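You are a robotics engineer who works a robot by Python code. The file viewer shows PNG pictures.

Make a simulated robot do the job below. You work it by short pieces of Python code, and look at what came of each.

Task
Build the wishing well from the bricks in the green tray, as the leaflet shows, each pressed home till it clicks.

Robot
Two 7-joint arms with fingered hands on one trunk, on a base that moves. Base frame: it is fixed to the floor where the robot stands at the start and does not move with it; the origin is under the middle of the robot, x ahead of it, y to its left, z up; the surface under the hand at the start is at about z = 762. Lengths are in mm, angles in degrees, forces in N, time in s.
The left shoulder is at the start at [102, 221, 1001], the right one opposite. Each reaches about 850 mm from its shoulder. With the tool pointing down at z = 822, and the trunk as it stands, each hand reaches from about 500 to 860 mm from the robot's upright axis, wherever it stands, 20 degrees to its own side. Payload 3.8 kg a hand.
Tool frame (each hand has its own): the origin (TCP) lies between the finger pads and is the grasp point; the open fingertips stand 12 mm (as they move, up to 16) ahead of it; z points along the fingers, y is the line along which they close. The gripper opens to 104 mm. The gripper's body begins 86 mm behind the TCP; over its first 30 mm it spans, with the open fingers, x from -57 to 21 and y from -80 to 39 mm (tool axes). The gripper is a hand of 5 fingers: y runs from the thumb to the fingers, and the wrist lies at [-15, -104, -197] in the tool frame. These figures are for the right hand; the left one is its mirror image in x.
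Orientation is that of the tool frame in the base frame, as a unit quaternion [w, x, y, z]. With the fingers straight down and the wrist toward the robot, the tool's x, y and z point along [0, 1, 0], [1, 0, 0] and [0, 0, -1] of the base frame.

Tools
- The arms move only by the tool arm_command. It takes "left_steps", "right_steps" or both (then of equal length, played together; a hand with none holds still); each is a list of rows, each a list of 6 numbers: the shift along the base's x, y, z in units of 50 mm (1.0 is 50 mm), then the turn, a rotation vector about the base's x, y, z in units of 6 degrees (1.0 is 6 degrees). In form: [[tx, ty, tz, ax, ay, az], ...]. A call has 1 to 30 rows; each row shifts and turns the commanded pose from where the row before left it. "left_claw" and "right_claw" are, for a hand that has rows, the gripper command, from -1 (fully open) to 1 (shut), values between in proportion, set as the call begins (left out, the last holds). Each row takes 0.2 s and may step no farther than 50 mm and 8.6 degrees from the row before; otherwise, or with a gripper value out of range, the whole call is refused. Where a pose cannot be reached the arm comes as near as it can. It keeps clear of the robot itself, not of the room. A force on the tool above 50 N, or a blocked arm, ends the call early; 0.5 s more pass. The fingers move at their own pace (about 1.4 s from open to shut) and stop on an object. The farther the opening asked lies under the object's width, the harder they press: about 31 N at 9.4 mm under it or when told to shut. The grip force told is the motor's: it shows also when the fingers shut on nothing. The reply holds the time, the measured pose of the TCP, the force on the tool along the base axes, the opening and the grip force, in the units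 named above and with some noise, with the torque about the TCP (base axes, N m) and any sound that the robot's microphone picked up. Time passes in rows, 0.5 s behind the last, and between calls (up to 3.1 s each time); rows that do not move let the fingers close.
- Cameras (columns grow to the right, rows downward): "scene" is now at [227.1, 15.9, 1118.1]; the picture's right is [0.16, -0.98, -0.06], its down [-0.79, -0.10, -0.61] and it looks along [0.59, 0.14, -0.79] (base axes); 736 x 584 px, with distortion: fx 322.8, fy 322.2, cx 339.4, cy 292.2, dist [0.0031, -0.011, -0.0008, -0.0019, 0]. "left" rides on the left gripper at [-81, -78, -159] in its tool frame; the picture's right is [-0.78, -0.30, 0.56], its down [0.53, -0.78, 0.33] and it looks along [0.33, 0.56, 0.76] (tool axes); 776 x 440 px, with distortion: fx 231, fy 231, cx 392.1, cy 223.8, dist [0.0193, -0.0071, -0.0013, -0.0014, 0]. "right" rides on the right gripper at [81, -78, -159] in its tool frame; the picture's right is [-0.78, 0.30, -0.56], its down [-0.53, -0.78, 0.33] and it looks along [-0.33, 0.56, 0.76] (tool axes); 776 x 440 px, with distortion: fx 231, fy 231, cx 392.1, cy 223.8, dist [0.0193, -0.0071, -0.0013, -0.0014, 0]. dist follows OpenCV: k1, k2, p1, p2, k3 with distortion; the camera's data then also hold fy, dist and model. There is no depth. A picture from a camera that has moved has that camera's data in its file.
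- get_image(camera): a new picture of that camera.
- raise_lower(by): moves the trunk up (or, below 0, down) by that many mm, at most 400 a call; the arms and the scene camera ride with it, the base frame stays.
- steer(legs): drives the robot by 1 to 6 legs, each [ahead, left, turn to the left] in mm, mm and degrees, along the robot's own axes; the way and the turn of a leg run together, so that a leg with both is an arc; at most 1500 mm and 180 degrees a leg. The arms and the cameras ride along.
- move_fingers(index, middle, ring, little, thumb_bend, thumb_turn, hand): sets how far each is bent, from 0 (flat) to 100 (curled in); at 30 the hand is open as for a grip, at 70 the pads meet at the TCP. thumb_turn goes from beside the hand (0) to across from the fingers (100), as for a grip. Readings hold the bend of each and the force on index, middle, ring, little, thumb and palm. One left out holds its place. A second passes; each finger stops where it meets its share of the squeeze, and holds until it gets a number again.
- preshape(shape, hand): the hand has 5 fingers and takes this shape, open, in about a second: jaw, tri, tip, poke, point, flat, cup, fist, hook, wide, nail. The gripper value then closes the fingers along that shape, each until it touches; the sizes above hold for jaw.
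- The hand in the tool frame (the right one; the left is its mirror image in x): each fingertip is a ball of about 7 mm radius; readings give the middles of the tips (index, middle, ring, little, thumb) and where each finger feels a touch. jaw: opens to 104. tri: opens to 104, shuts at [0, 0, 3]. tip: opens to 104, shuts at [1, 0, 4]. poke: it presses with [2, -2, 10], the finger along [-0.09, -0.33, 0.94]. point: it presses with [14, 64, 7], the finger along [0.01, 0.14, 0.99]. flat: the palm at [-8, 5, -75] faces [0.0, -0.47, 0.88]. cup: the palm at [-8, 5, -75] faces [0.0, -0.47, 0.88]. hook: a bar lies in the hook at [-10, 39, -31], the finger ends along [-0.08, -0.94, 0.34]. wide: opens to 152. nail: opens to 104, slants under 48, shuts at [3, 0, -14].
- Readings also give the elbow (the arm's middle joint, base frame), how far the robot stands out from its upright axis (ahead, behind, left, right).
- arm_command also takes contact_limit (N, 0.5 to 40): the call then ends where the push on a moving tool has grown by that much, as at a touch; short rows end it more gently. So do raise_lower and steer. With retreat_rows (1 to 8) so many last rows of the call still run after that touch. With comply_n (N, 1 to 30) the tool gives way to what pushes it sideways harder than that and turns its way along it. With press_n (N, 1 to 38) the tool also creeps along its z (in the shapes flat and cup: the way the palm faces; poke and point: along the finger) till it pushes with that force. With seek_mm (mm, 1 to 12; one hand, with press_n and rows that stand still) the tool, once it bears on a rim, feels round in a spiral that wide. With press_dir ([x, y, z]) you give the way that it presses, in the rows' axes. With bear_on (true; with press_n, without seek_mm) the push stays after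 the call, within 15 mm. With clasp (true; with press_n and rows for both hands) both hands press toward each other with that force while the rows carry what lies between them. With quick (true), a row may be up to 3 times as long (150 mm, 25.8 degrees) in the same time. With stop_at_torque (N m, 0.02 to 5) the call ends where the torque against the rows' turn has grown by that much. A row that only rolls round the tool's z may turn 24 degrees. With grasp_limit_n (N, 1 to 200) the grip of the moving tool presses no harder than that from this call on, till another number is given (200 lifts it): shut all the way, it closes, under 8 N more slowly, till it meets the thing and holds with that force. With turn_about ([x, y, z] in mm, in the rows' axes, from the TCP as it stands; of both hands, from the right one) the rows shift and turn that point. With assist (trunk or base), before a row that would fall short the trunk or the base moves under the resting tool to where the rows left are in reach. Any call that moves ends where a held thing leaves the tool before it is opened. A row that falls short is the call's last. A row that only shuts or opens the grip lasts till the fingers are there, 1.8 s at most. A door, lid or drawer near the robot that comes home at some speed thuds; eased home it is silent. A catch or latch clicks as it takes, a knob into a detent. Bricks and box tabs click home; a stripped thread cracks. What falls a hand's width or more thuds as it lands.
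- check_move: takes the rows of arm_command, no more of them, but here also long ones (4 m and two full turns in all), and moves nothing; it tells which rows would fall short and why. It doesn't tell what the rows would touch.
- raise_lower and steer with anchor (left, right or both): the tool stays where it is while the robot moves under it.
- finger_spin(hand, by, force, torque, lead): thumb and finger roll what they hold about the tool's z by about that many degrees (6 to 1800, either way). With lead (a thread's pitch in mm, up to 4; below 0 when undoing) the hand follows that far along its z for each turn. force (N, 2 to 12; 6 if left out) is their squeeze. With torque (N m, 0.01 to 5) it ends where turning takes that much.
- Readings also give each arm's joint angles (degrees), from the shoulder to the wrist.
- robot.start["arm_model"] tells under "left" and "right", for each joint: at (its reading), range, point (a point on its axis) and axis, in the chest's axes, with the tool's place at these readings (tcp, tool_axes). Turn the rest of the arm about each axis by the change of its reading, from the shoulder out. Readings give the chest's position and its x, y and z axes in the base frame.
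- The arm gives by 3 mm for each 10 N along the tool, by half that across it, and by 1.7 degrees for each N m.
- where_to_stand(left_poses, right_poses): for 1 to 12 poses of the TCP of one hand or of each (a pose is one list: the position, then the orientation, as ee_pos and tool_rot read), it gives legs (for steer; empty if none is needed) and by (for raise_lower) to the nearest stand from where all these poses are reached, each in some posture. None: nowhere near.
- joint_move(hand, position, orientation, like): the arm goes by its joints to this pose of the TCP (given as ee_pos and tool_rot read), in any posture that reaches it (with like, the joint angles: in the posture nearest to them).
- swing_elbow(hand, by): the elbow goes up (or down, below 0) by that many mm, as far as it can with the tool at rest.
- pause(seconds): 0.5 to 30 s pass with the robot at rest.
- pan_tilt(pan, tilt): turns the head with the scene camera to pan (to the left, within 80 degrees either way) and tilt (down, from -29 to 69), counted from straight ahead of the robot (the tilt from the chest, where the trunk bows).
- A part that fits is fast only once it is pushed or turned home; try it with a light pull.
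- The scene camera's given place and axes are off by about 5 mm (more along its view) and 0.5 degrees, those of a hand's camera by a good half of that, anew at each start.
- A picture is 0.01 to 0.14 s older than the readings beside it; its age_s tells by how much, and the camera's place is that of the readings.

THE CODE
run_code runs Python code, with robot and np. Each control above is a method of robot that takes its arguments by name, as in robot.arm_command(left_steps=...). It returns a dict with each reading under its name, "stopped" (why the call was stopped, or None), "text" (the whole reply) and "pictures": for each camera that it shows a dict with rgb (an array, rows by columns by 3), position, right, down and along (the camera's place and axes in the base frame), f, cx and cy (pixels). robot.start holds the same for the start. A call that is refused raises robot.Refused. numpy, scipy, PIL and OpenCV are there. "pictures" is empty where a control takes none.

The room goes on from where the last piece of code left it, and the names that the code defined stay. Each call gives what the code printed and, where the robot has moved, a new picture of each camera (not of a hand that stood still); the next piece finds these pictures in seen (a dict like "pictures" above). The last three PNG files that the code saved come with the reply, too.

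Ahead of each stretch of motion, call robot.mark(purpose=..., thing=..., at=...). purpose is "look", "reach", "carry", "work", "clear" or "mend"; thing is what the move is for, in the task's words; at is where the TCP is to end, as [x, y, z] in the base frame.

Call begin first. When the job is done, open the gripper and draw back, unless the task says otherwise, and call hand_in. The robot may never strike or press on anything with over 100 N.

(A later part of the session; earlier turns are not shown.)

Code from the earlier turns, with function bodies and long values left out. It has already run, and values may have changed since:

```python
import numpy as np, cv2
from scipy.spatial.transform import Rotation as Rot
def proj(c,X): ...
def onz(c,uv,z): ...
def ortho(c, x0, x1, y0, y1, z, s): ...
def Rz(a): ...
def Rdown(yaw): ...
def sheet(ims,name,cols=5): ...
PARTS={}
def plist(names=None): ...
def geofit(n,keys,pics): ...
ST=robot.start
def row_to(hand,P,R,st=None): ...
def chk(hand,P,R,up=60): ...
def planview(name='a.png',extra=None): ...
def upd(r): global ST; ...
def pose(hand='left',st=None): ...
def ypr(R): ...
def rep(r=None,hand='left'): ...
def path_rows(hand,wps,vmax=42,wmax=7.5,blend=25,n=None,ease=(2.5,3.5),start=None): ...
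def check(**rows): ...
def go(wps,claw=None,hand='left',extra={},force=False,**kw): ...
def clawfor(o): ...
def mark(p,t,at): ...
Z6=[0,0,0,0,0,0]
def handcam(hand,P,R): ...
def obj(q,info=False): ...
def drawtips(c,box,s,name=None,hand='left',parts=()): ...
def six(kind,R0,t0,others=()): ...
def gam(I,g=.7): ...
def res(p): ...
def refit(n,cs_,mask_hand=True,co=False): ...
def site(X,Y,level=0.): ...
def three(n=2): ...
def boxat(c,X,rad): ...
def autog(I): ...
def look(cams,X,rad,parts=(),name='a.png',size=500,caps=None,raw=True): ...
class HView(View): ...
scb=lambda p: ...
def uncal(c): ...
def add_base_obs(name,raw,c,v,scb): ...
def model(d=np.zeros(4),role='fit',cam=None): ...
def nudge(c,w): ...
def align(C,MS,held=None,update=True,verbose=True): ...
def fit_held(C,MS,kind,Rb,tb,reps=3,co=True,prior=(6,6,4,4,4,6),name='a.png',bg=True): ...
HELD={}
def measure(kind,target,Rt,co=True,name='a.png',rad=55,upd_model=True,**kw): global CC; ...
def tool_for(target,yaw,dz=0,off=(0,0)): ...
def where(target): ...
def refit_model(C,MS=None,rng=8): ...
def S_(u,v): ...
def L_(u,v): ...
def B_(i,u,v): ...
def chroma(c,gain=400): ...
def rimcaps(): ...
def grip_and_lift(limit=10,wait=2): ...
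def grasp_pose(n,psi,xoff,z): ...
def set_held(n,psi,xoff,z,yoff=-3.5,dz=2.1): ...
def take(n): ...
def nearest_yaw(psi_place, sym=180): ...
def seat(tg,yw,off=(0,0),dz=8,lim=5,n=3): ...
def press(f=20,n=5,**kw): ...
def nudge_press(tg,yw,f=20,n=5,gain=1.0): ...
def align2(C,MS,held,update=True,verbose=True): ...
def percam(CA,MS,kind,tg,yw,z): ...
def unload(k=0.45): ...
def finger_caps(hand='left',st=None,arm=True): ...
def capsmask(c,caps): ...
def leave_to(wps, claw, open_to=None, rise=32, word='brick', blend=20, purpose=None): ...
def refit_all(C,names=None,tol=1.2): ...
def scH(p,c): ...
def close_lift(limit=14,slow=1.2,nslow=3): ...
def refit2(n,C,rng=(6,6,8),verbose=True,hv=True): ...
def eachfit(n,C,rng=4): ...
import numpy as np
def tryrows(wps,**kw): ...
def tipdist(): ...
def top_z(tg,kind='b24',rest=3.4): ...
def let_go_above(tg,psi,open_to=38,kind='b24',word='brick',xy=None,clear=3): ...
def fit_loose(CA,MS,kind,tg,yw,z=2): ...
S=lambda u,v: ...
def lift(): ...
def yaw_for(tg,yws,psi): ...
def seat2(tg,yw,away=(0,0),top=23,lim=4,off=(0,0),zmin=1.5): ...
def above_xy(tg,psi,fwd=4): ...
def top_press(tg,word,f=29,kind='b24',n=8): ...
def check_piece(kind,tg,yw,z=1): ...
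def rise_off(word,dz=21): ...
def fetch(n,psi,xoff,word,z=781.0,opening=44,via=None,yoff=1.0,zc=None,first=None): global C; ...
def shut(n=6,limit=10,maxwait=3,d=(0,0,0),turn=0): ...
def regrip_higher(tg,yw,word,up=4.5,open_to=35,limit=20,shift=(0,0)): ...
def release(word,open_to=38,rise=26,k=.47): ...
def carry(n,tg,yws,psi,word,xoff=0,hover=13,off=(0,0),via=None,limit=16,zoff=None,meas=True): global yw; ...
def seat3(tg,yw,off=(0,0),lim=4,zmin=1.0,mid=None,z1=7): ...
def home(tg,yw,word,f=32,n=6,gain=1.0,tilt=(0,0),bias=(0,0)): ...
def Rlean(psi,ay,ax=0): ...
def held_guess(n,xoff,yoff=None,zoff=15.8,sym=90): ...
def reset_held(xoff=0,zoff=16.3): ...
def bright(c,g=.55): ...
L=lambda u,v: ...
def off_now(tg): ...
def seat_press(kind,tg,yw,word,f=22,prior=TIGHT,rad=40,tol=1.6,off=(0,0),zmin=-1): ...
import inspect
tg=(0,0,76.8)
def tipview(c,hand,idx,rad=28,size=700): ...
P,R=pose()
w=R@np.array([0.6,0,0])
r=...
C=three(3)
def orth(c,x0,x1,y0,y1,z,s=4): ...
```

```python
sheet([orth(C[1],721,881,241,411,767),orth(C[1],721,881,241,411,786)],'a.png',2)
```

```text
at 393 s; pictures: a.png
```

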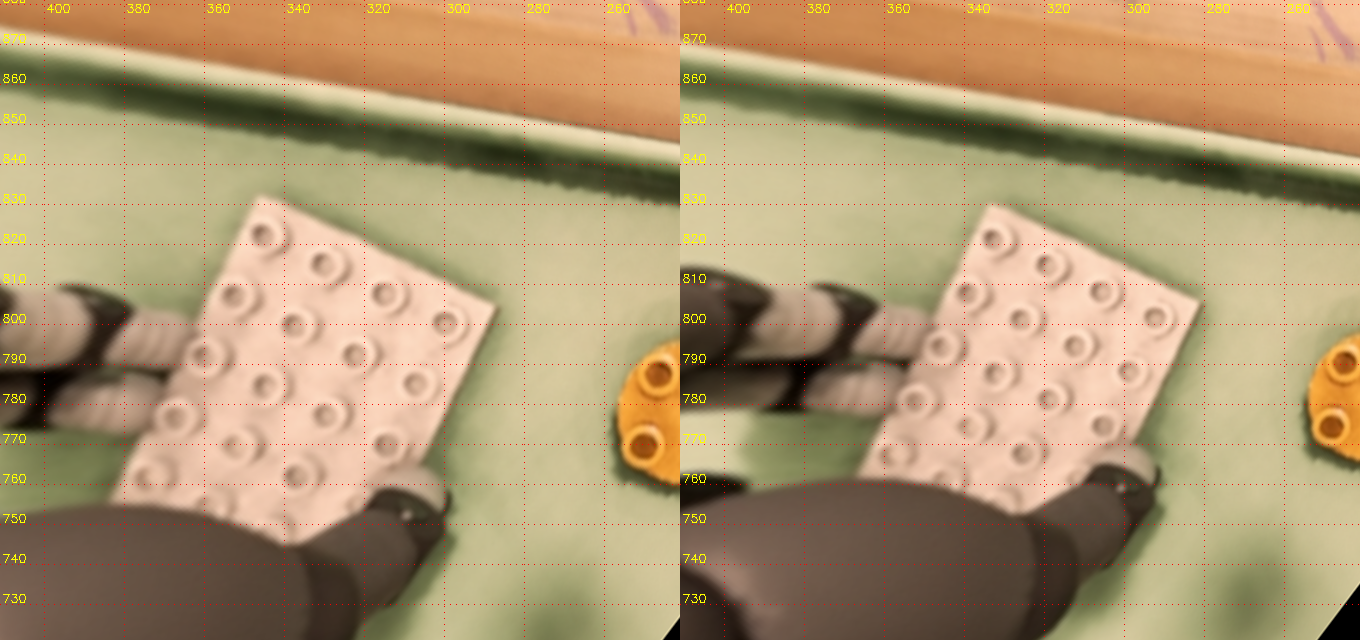

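```python
P,R=pose(); mark('mend','white 4x6 plate',[763,336,778])
r=upd(robot.arm_command(left_steps=[[-4/50,0,0,0,0,0],[-5/50,0,0,0,0,0],[-3/50,0,0,0,0,0]])); rep(r)
P,R=pose(); ctr=np.array([763.,334.5]); PARTS['p46']['p'][:]=[763,334.5,767.3,-25.6]
W=[(np.r_[P[:2],793],R),(np.r_[ctr,796],Rdown(20)),(np.r_[ctr,792],Rdown(-25.6))]
r=go(W,claw=-1,extra=dict(grasp_limit_n=200),blend=5,wmax=8.3)
print(ST['left_shape'],ST['left_fingertips'])
C=three(2); E=eachfit('p46',C[:2],rng=8); P,R=pose(); look(C[:2],P+[0,0,-15],85,[],name='a.png',size=700,raw=False)
```

```text
t=394.0 stopped=None P=[769.2 341.8 782.2] yaw,tilt=[63.04  0.87 -0.8 ] F=[2.9, -0.4, 7.5] T=[-0.14, 0.05, 0.01] open=49.9 grip=7.1 ff=[2.9, 3.8, 0.1, 0.0, 8.1, 0.1]
   > left_touch: [[-7.0, 26.4, 6.9], [11.6, 27.1, 10.1], -, -, [1.7, -34.7, 7.1]]
   > left joints allow a turn about the tool's z of: [100.0, -10.0]
t=397.0 stopped=None P=[764.1 334.  786.3] yaw,tilt=[-25.73   0.18  -0.29] F=[0.0, -0.2, -0.2] T=[0.0, -0.02, 0.02] open=98.5 grip=0.1 ff=[0.0, 0.1, 0.1, 0.0, 0.1, 0.0]
   > left joints allow a turn about the tool's z of: [10.0, -100.0]
tri [[-9.2, 57.5, 2.5], [8.9, 58.9, 4.2], [24.7, -6.8, -55.0], [37.4, -8.4, -61.8], [-0.1, -58.4, 2.3]]
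p46 scene [752.15 340.82 -28.07] in tool [  0.86 -13.79  18.96]
p46 left [765.46 337.09 -27.85] in tool [ 3.28 -0.18 19.02]
at 397 s; pictures: scene, left, a.png
```

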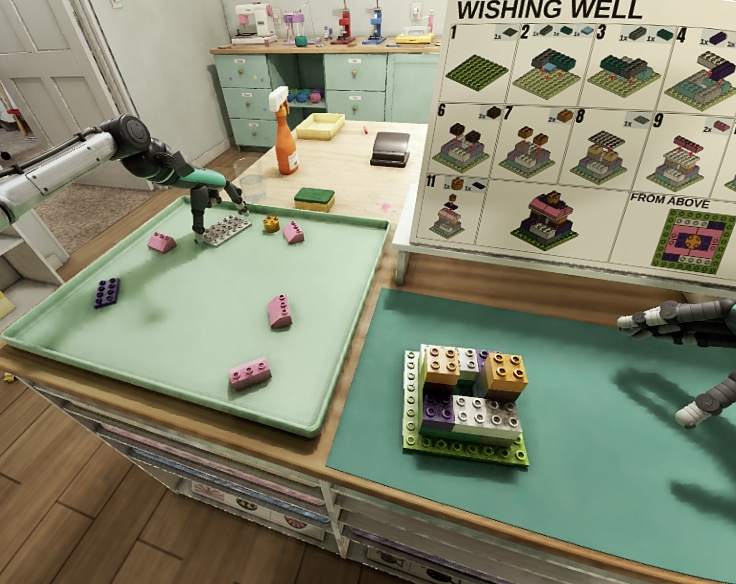

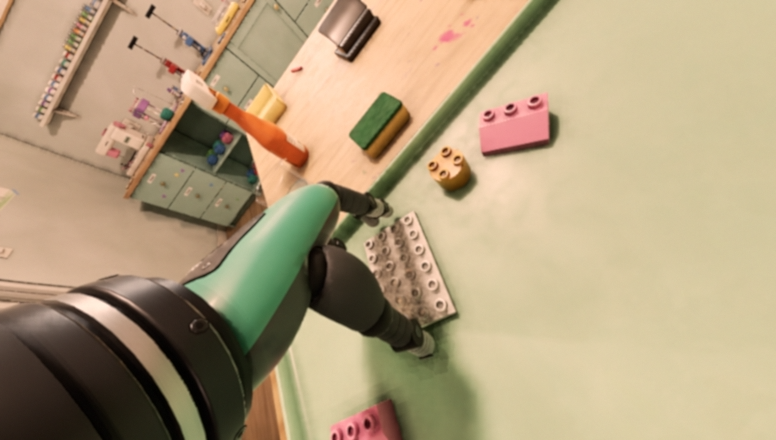

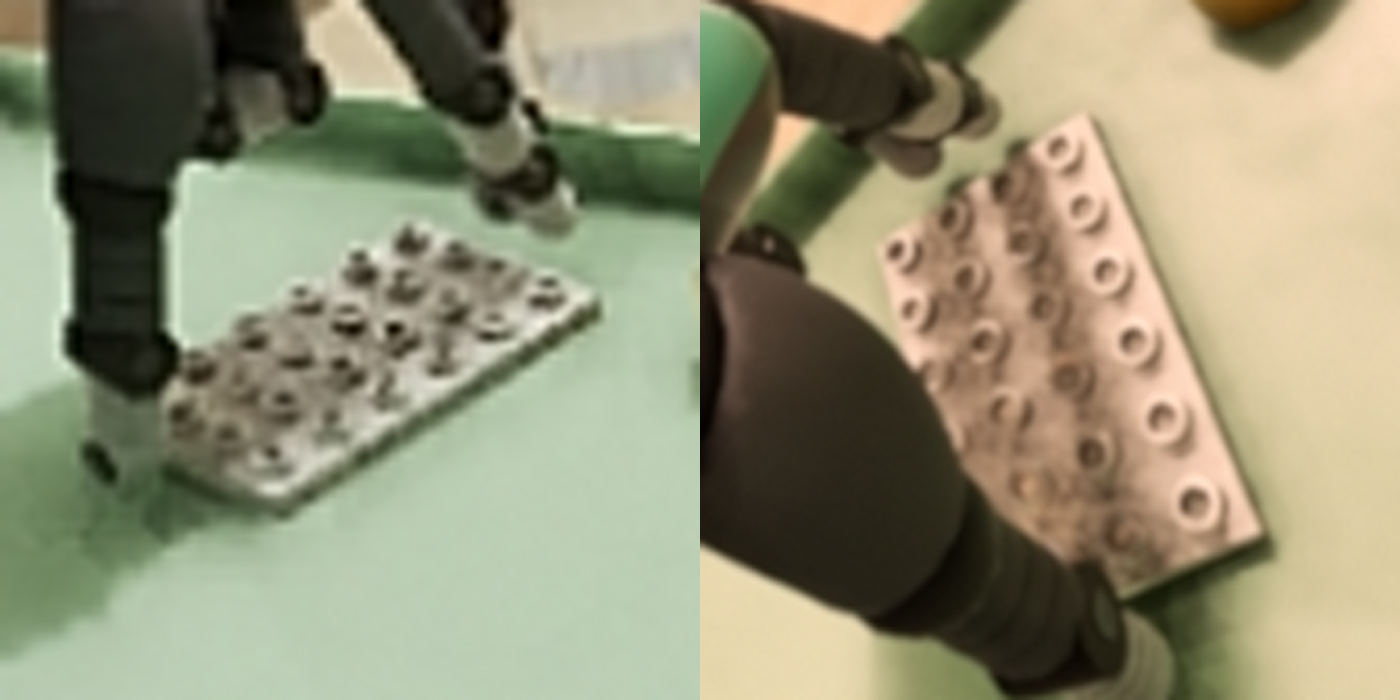

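```python
PARTS['p46']['p'][:]=[765.5,336.5,767.3,-27.5]
C=three(3); E=eachfit('p46',C[:2],rng=2); P,R=pose(); look(C[:2],P+[0,0,-15],85,plist(['p46']),name='a.png',size=700,raw=False); print(P, ST['left_opening'])
```

```text
p46 scene [763.41 335.71 -27.93] in tool [ 1.14 -1.42 19.  ]
p46 left [765.48 337.07 -27.85] in tool [ 3.26 -0.15 19.02]
[764.1 334.  786.3] 98.5
at 397 s; pictures: a.png
```

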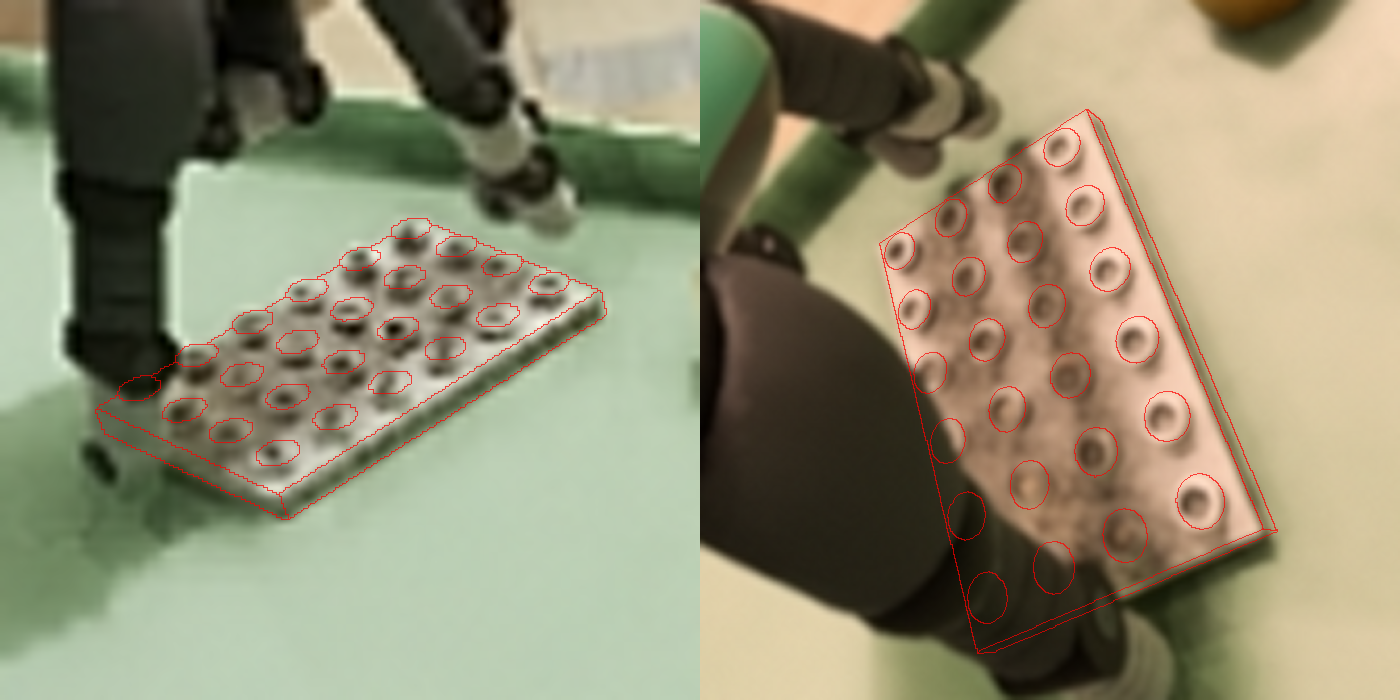

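```python
PARTS['p46']['p'][:]=[764.6,336.5,767.3,-27.9]
P,R=pose(); Rg=Rot.from_rotvec(np.radians(Rdown(-27.9)@np.array([-0.8,0,0]))).as_matrix()@Rdown(-27.9)
d=R@[2.4,-0.5,0]; w=np.degrees(Rot.from_matrix(Rg@R.T).as_rotvec()); mark('mend','white 4x6 plate',np.r_[P[:2]+d[:2],777])
rows=[[d[0]/50,d[1]/50,-2/50,*(w/6)],[0,0,-3.5/50,0,0,0],[0,0,-2.5/50,0,0,0]]
r=upd(robot.arm_command(left_steps=rows)); rep(r)
r=upd(robot.arm_command(left_steps=[Z6]*3,press_n=4.5,press_dir=[0,0,-1])); rep(r); print(tipdist(),ST['left_fingertips'])
```

```text
t=397.8 stopped=None P=[762.6 336.8 778.6] yaw,tilt=[-27.74  -0.24  -0.28] F=[-0.4, 0.3, 0.2] T=[-0.01, -0.03, 0.01] open=98.5 grip=0.0 ff=[0.0, 0.0, 0.0, 0.0, 0.1, 0.1]
   > left joints allow a turn about the tool's z of: [10.0, -100.0]
t=398.7 stopped=None P=[763.2 337.2 776.6] yaw,tilt=[-27.48  -0.45  -0.81] F=[-0.2, 0.9, 3.5] T=[-0.07, -0.24, 0.06] open=103.5 grip=0.0 ff=[0.1, 4.1, 0.1, 0.1, 0.1, 0.0]
   > left_mean force: [-0.05, 0.19, 1.83]
   > left_touch: [-, [12.1, 62.1, 12.1], -, -, -]
   > right_mean force: [-0.22, -0.12, 0.05]
   > left joints allow a turn about the tool's z of: [10.0, -100.0]
118.30000000000001 [[-9.2, 57.5, 2.5], [8.9, 58.9, 4.2], [24.7, -6.8, -55.0], [37.4, -8.4, -61.8], [0.6, -60.1, 1.7]]
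at 399 s; pictures: scene, left
```

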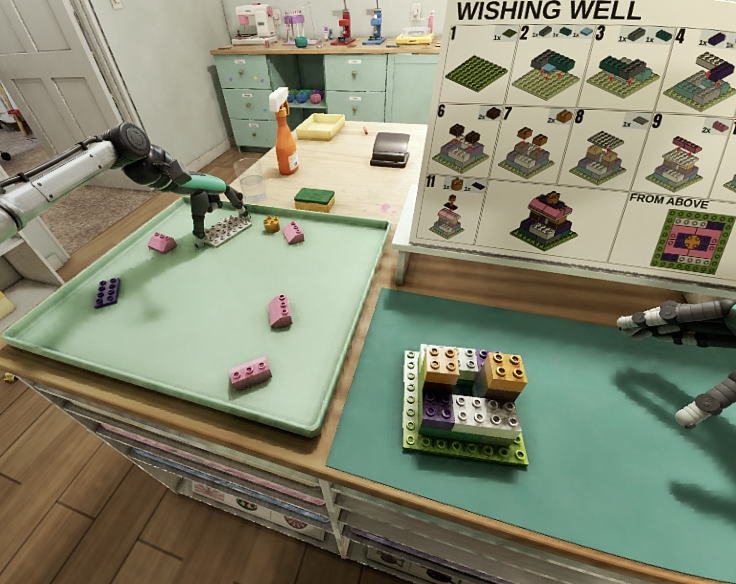

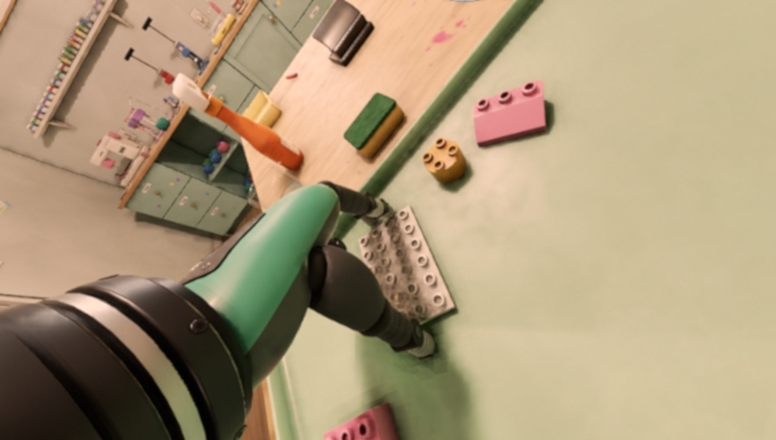

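```python
P,R=pose(); w=R@np.array([-1.2,1.6,0])
r=upd(robot.arm_command(left_steps=[[0,0,0,*(w/6)]]+[Z6]*2,press_n=6,press_dir=[0,0,-1],turn_about=list(R@np.array([12,62,12.])))); rep(r); print(tipdist(),ST['left_fingertips'])
```

```text
t=399.8 stopped=None P=[762.7 337.7 776.3] yaw,tilt=[-27.84   0.81  -2.46] F=[0.3, -0.2, 4.6] T=[0.01, 0.01, -0.01] open=96.9 grip=0.0 ff=[0.1, 2.5, 0.0, 0.0, 2.7, 0.1]
   > left_mean force: [0.49, 0.13, 5.54]
   > left_touch: [-, [4.5, 62.2, 10.7], -, -, [-0.2, -60.4, 6.8]]
   > right_mean force: [0.41, 0.21, 0.21]
   > left joints allow a turn about the tool's z of: [10.0, -110.0]
118.2 [[-9.2, 57.5, 2.5], [8.0, 59.5, 3.8], [24.7, -6.8, -55.0], [37.4, -8.4, -61.8], [-0.6, -59.7, 0.7]]
at 400 s; pictures: scene, left
```

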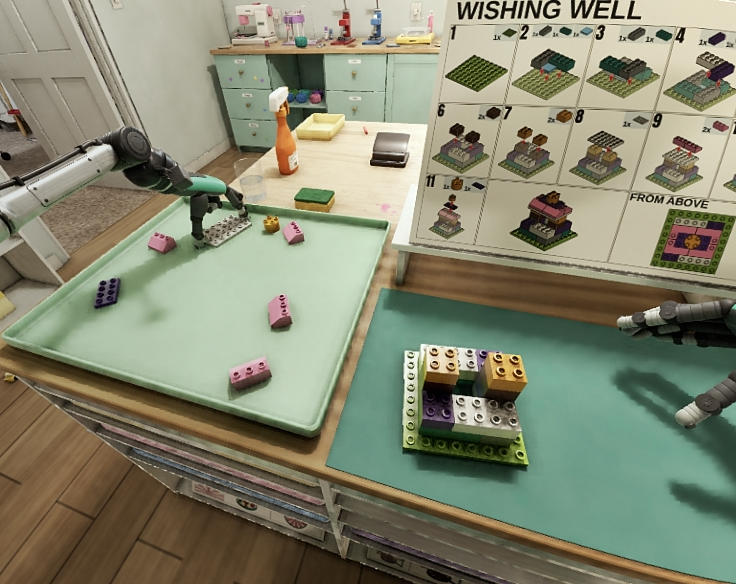

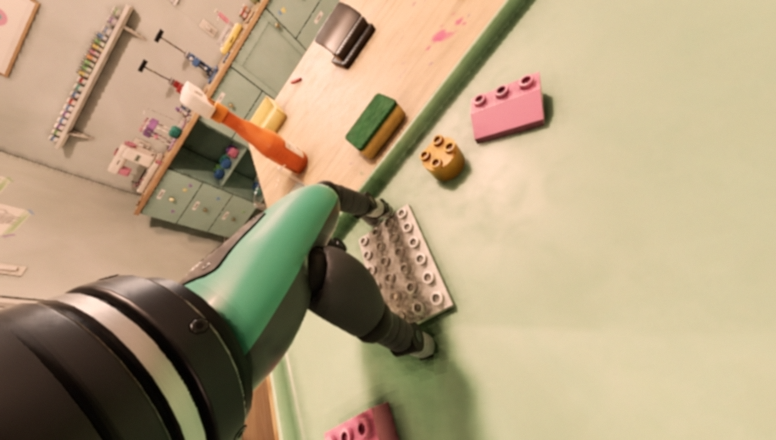

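```python
P,R=pose(); mark('mend','white 4x6 plate',P); w=R@np.array([0.15,0.5,0])
r=upd(robot.arm_command(left_steps=[[0,0,0,*(w/6)]]+[Z6]*5,press_n=7,press_dir=[0,0,-1],left_claw=1,grasp_limit_n=5)); rep(r); print(tipdist(),ST['left_fingertips'],ST['left_bend'])
```

```text
t=401.5 stopped=None P=[761.7 337.1 777. ] yaw,tilt=[-27.74   1.36  -2.26] F=[-1.5, 2.1, 7.4] T=[0.15, 0.27, -0.01] open=90.5 grip=5.0 ff=[0.7, 3.3, 0.1, 0.1, 9.4, 0.1]
   > left_mean force: [-1.36, 1.25, 7.72]
   > left_touch: [[-9.0, 49.1, 7.5], [8.1, 47.0, 6.1], -, -, [-0.6, -57.8, 7.0]]
   > right_mean force: [-0.1, 0.02, -0.01]
   > left joints allow a turn about the tool's z of: [10.0, -100.0]
108.44999999999999 [[-9.3, 53.5, 4.6], [7.8, 52.6, 4.0], [24.1, -7.1, -62.4], [35.4, -6.7, -67.9], [1.0, -55.4, 1.9]] [34.0, 36.0, 99.0, 100.0, 37.0, 98.0]
at 402 s; pictures: scene, left
```

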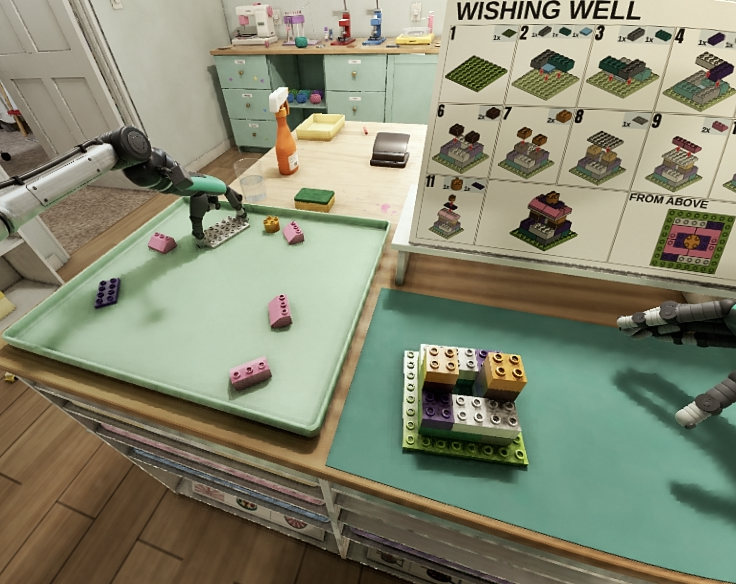

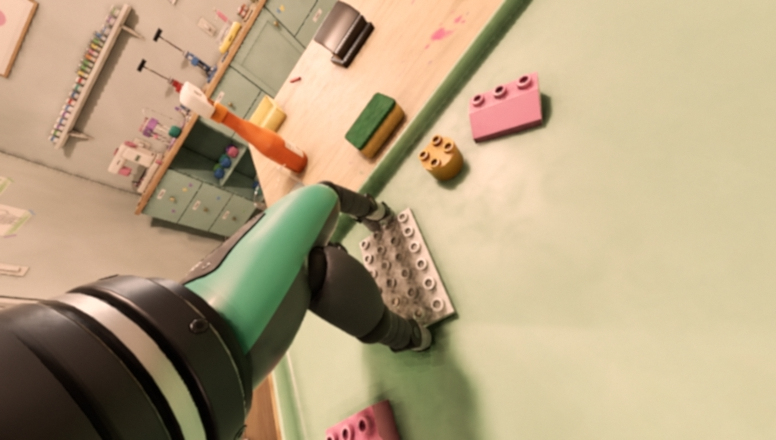

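```python
P,R=pose(); w=R@np.array([1.2,0.3,0])
r=upd(robot.arm_command(left_steps=[[0,0,0,*(w/6)]]+[Z6]*1,press_n=10,press_dir=[0,0,-1],turn_about=list(R@np.array([0,-57,9.])))); rep(r); print(tipdist(),ST['left_fingertips'],ST['left_bend'])
```

```text
t=402.1 stopped=None P=[761.9 336.9 776.2] yaw,tilt=[-27.74   1.91  -2.06] F=[-2.7, 1.4, 9.6] T=[-0.04, -0.07, 0.01] open=89.5 grip=5.1 ff=[1.7, 7.4, 0.0, 0.0, 8.8, 0.0]
   > left_touch: [[-9.1, 51.3, 7.7], [7.1, 49.4, 7.4], -, -, [-0.1, -52.9, 4.9]]
   > left joints allow a turn about the tool's z of: [10.0, -100.0]
106.0 [[-9.3, 53.5, 4.6], [9.4, 51.7, 3.1], [25.0, -6.0, -63.9], [36.9, -7.5, -69.1], [0.9, -53.4, 2.1]] [34.0, 36.0, 100.0, 100.0, 37.0, 98.0]
at 402 s; pictures: scene
```

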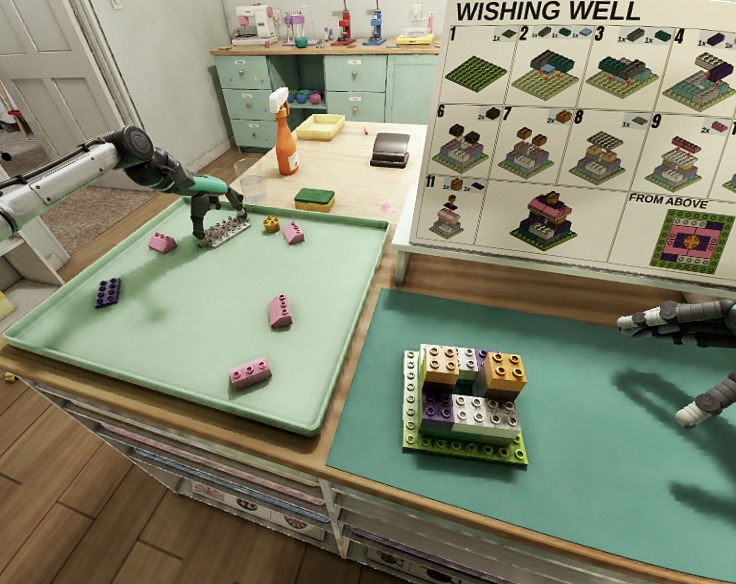

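```python
mark('carry','white 4x6 plate',site(*tg)+[0,0,15])
r=upd(robot.arm_command(left_steps=[[0,0,.04,0,0,0],[0,0,.05,0,0,0],[0,0,.07,0,0,0],[0,0,.1,0,0,0]])); rep(r); print(tipdist(),ST['left_fingertips'])
```

```text
t=403.3 stopped=None P=[763.  336.9 782.9] yaw,tilt=[-27.74   1.87  -1.55] F=[-0.5, 0.3, 0.7] T=[0.02, 0.02, 0.03] open=90.3 grip=4.4 ff=[0.8, 3.2, 0.0, 0.1, 4.1, 0.1]
   > left_touch: [[-8.3, 49.0, 7.8], [8.7, 47.1, 5.7], -, -, [2.0, -46.0, 4.7]]
   > left joints allow a turn about the tool's z of: [10.0, -100.0]
103.55 [[-8.2, 53.1, 4.0], [8.3, 52.0, 3.9], [25.3, -5.1, -64.2], [37.3, -5.9, -68.9], [1.5, -51.0, 2.6]]
at 403 s; pictures: scene, left
```

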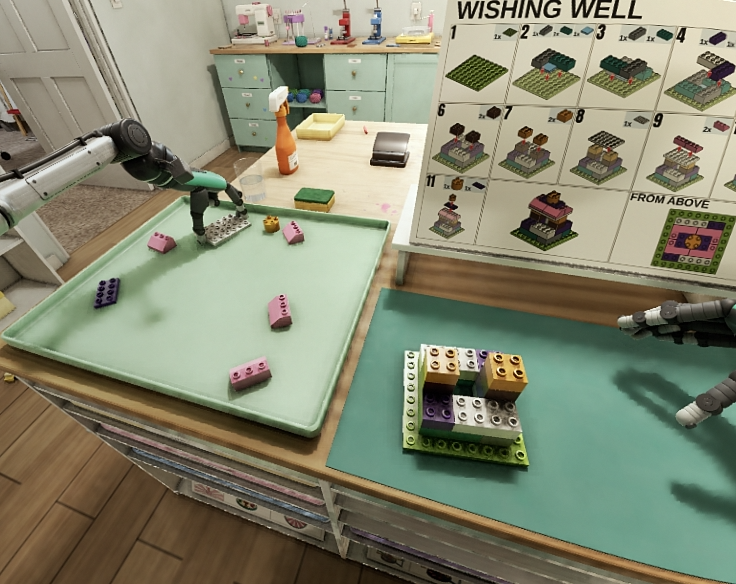

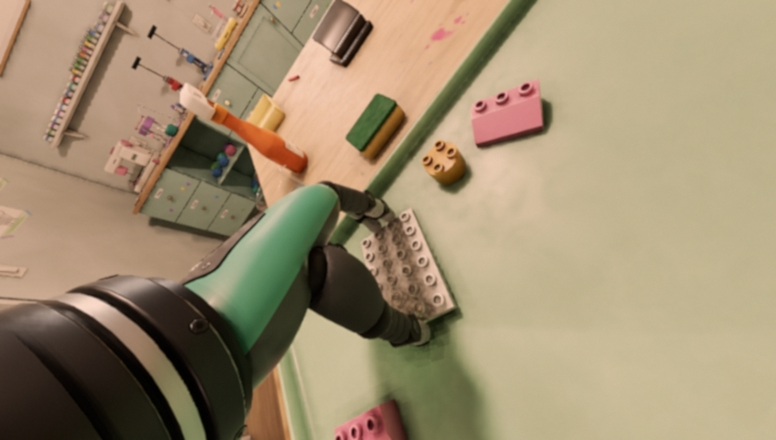

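```python
C=three(2); P,R=pose()
HELD['kind']='p46'; HELD['name']='p46'; HELD['R']=R.T@Rz(-28.5); HELD['t']=np.array([0.5,0.8,11.6])
MS=[capsmask(c,finger_caps()) for c in C[:2]]
res=fit_held(C[:2],MS,'p46',R@HELD['R'],P+R@HELD['t'],co=False,prior=(3,3,2,3,3,4)); print(res)
r=upd(robot.pause(seconds=1.5)); rep(r); print(tipdist(),ST['left_fingertips'])
```

```text
fit [ 3.27  0.79 -2.4   4.22 -0.09  0.39] sd [0.07 0.05 0.09 0.15 0.12 0.08] views 2
(array([[ 0.88,  0.47, -0.  ],
       [-0.47,  0.88, -0.07],
       [-0.03,  0.07,  1.  ]]), array([767.52, 338.14, 768.93]))
t=404.8 stopped=None P=[763.3 336.9 783. ] yaw,tilt=[-27.74   1.87  -1.55] F=[1.3, -0.2, -0.5] T=[0.01, -0.03, -0.01] open=90.9 grip=5.0 ff=[1.2, 2.7, 0.0, 0.0, 4.1, 0.0]
   > left_mean force: [0.04, 0.09, 0.03]
   > left_touch: [[-7.3, 46.7, 7.5], [8.6, 47.2, 6.3], -, -, [0.7, -46.3, 4.7]]
   > right_mean force: [-0.11, 0.0, 0.22]
103.65 [[-8.9, 51.8, 4.8], [9.1, 50.5, 3.5], [25.3, -5.1, -64.2], [37.3, -5.9, -68.9], [1.3, -52.5, 2.5]]
at 405 s; pictures: scene
```

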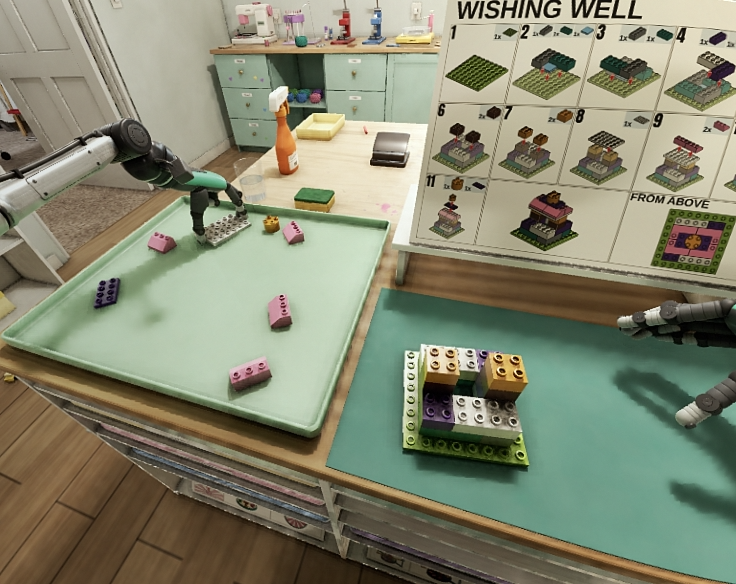

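```python
C=three(4); P,R=pose()
MS=[capsmask(c,finger_caps()) for c in C[:2]]
for k in (0,1):
    res=fit_held([C[k]],[MS[k]],'p46',R@HELD['R'],P+R@HELD['t'],co=False,prior=(3,3,1,5,3,4))
    if res is not None: print(C[k]['cam'],R.T@(res[1]-P), np.degrees(Rot.from_matrix(Rz(28)@res[0]).as_rotvec()))
look(C[:2],P+[0,0,-10],75,[('p46',res[0],res[1])],name='a.png',size=700,raw=True)
```

```text
fit [-0.83 -0.66 -0.76  4.01  0.83  1.14] sd [0.15 0.14 0.11 0.25 0.19 0.23] views 1
scene [-0.5   0.37 12.32] [3.14 2.63 0.64]
fit [ 1.39  0.48 -0.41  3.28  1.36  0.56] sd [0.16 0.07 0.22 0.18 0.16 0.09] views 1
left [ 1.55  1.8  12.06] [2.25 2.75 0.06]
at 405 s; pictures: a.png
```

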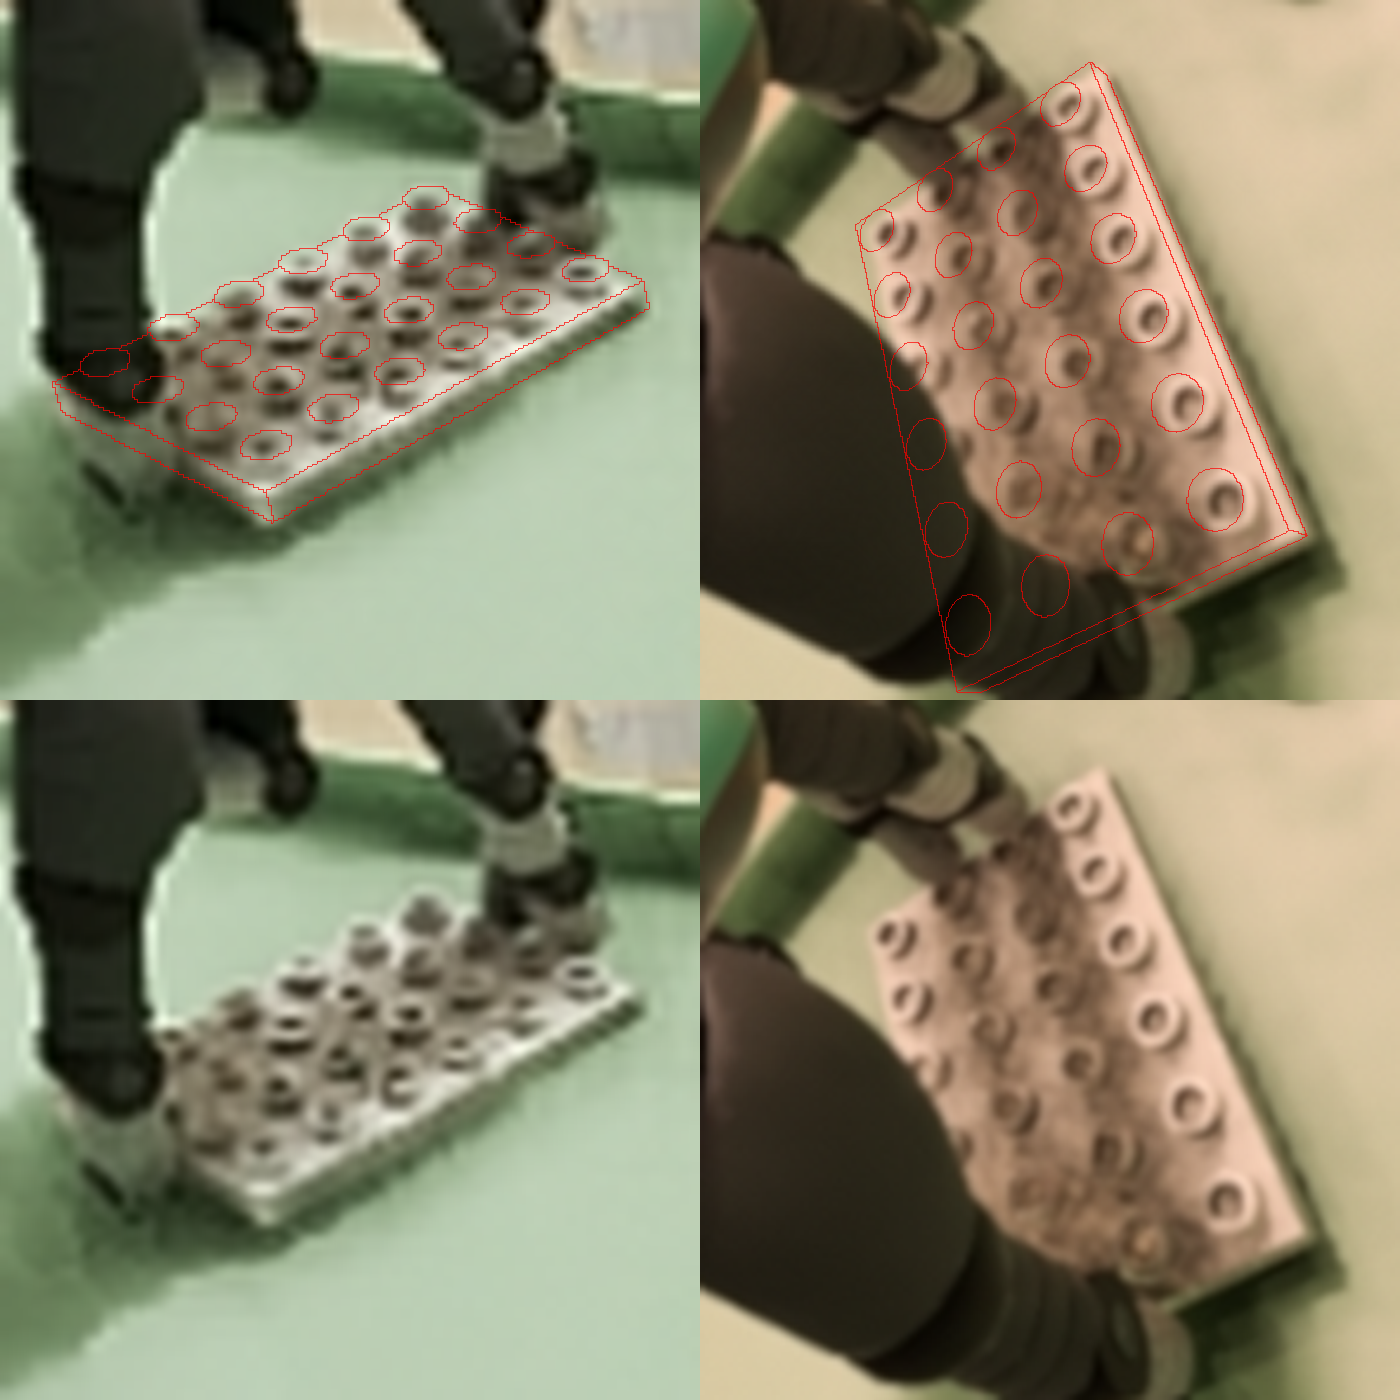

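```python
r=upd(robot.arm_command(left_steps=[[0,0,.06,0,0,0],[0,0,.09,0,0,0],[0,0,.09,0,0,0]])); rep(r); print(tipdist(),ST['left_fingertips'])
C=three(3); P,R=pose(); look(C[:2],P+[0,0,-10],75,[],name='a.png',size=700,raw=False)
```

```text
t=406.1 stopped=stopped in row 3 (left hand): the held thing left the tool; the commanded pose is now the measured one P=[763.1 336.8 793.8] yaw,tilt=[-27.74   1.97  -1.49] F=[-0.2, 0.2, 0.1] T=[-0.03, -0.03, -0.06] open=76.9 grip=0.0 ff=[0.0, 0.0, 0.1, 0.1, 0.1, 0.1]
   > left joints allow a turn about the tool's z of: [10.0, -100.0]
   > stopped in row 3 (left hand): the held thing left the tool; the commanded pose is now the measured one
87.0 [[-8.2, 47.5, 5.9], [9.3, 40.1, 4.5], [24.5, -7.3, -55.6], [35.7, -8.9, -61.8], [0.1, -43.2, 3.5]]
at 407 s; pictures: scene, left, a.png
```

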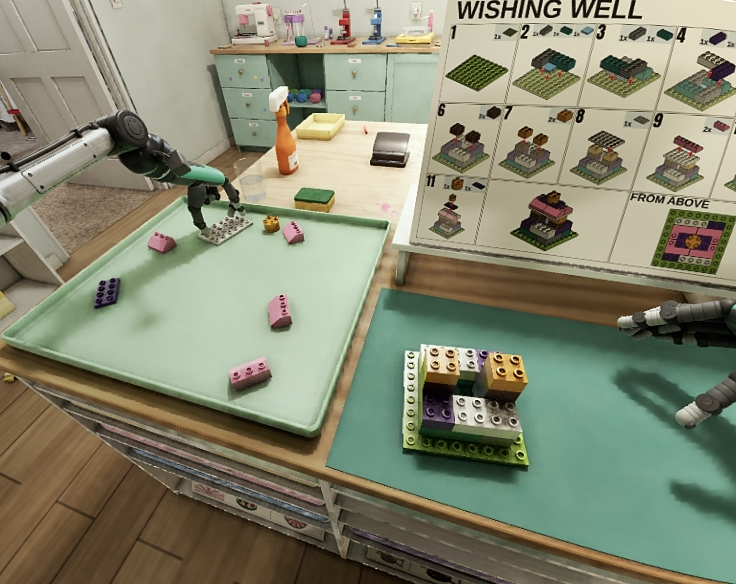

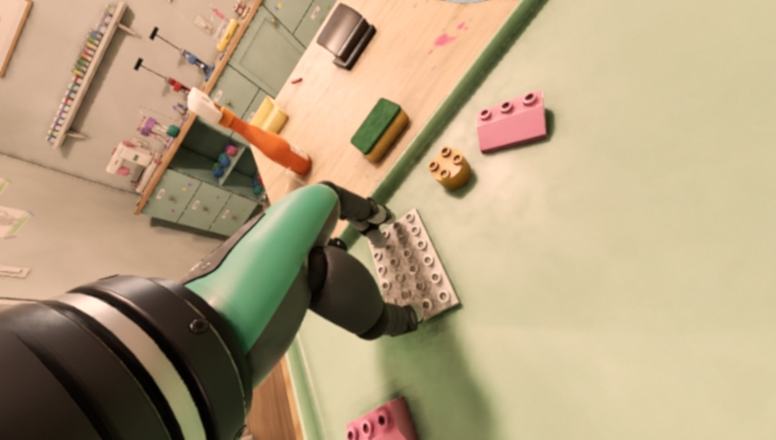

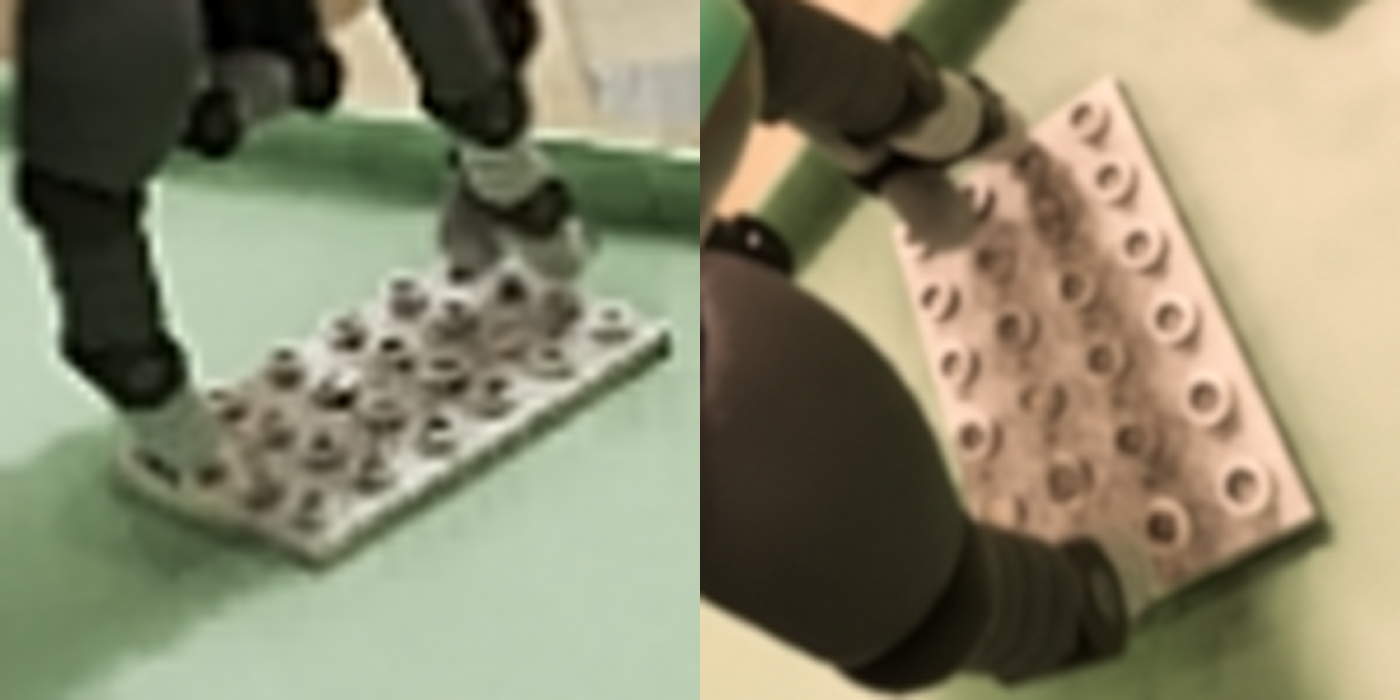

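```python
P,R=pose(); mark('mend','white 4x6 plate',np.r_[P[:2],777])
r=upd(robot.preshape(shape='tip',hand='left')); rep(r); print(ST['left_fingertips'],ST['left_bend'])
PARTS['p46']['p'][:]=[765,337,767.3,-28.5]
C=three(3); E=eachfit('p46',C[:2],rng=4); P,R=pose()
if 'left' in E: PARTS['p46']['p'][[0,1,3]]=E['left']
look(C[:2],P+[0,0,-20],85,plist(['p46']),name='a.png',size=700,raw=False)
```

```text
t=407.5 stopped=None P=[762.9 337.  793.8] yaw,tilt=[-27.74   1.87  -1.55] F=[-0.6, 0.0, -0.5] T=[-0.02, 0.01, 0.01] open=95.3 grip=0.1 ff=[0.1, 0.0, 0.1, 0.0, 0.0, 0.1]
[[0.0, 53.8, 4.3], [9.3, -4.1, -44.0], [24.5, -7.3, -55.6], [35.8, -8.1, -61.8], [-0.4, -57.8, 2.2]] [32.0, 91.0, 95.0, 96.0, 33.0, 97.0]
p46 scene [767.59 334.45 -27.87] in tool [-1.17  5.1  26.52]
p46 left [768.72 336.1  -28.09] in tool [ 0.81  5.34 26.6 ]
at 409 s; pictures: scene, left, a.png
```

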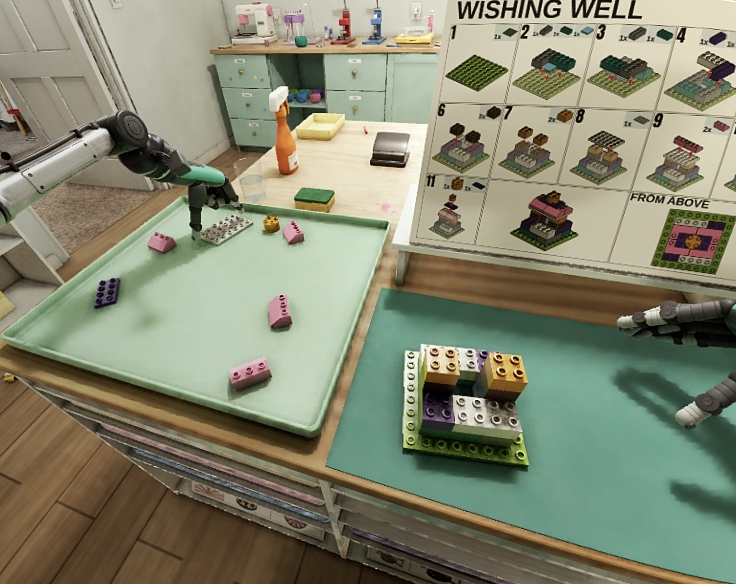

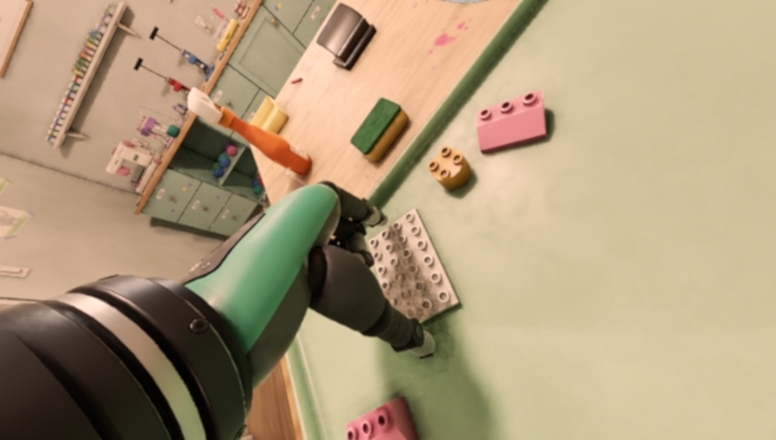

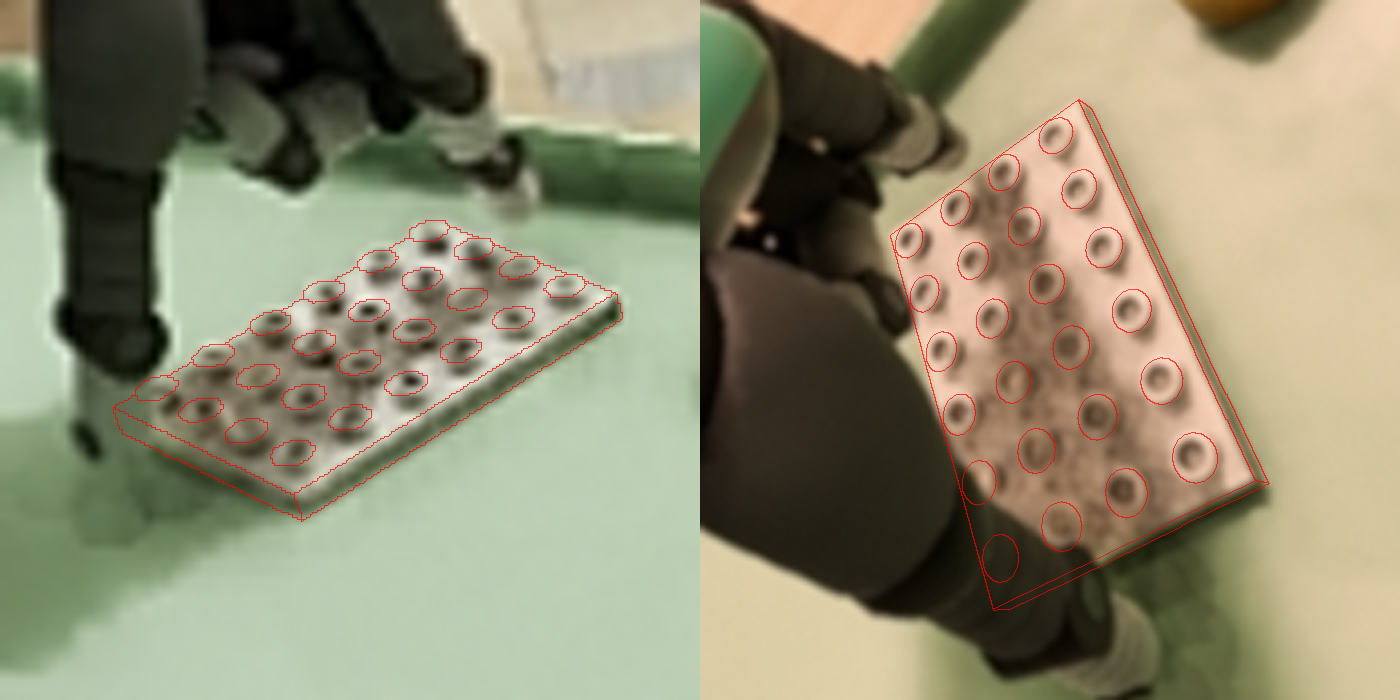

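```python
PARTS['p46']['p'][:]=[768.4,335.7,767.3,-28.0]
P,R=pose(); Rg=Rot.from_rotvec(np.radians(Rdown(-28)@np.array([-1.4,0.5,0]))).as_matrix()@Rdown(-28)
d=np.r_[PARTS['p46']['p'][:2]-P[:2],0]+Rdown(-28)@[0,0.5,0]; w=np.degrees(Rot.from_matrix(Rg@R.T).as_rotvec())
rows=[[d[0]/50*.7,d[1]/50*.7,-2/50,*(w/6)],[d[0]/50*.3,d[1]/50*.3,-4/50,0,0,0],[0,0,-5/50,0,0,0],[0,0,-3.5/50,0,0,0],[0,0,-1.5/50,0,0,0]]
r=upd(robot.arm_command(left_steps=rows,contact_limit=3,grasp_limit_n=200)); rep(r)
if not r['stopped']:
    r=upd(robot.arm_command(left_steps=[Z6]*3,press_n=4.5,press_dir=[0,0,-1])); rep(r)
print(tipdist(),ST['left_fingertips'])
C=three(2); E=eachfit('p46',C[:2],rng=2)
```

```text
t=412.8 stopped=None P=[768.9 335.1 776.6] yaw,tilt=[-28.15  -0.3   -1.51] F=[0.5, 0.1, 0.7] T=[0.04, 0.02, 0.02] open=95.4 grip=0.1 ff=[0.0, 0.0, 0.0, 0.0, 0.1, 0.0]
   > left joints allow a turn about the tool's z of: [10.0, -100.0]
t=413.6 stopped=None P=[769.4 334.4 774.2] yaw,tilt=[-28.15  -0.26  -1.36] F=[0.7, 0.5, 3.4] T=[0.08, 0.14, 0.0] open=100.2 grip=0.0 ff=[0.4, 0.1, 0.1, 0.0, 2.9, 0.0]
   > left_mean force: [0.15, 0.38, 1.36]
   > left_touch: [[0.4, 52.3, 9.2], -, -, -, [-0.5, -60.6, 7.2]]
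   > right_mean force: [-0.04, 0.03, -0.08]
   > left joints allow a turn about the tool's z of: [10.0, -100.0]
85.3 [[0.0, 53.8, 4.3], [8.9, -3.8, -47.0], [24.5, -7.3, -55.6], [35.8, -8.1, -61.8], [0.3, -60.3, 0.7]]
p46 scene [767.06 335.15 -27.87] in tool [-0.49 -2.58  6.84]
p46 left [767.56 336.53 -27.84] in tool [ 0.96 -2.78  6.84]
at 414 s; pictures: scene, left
```

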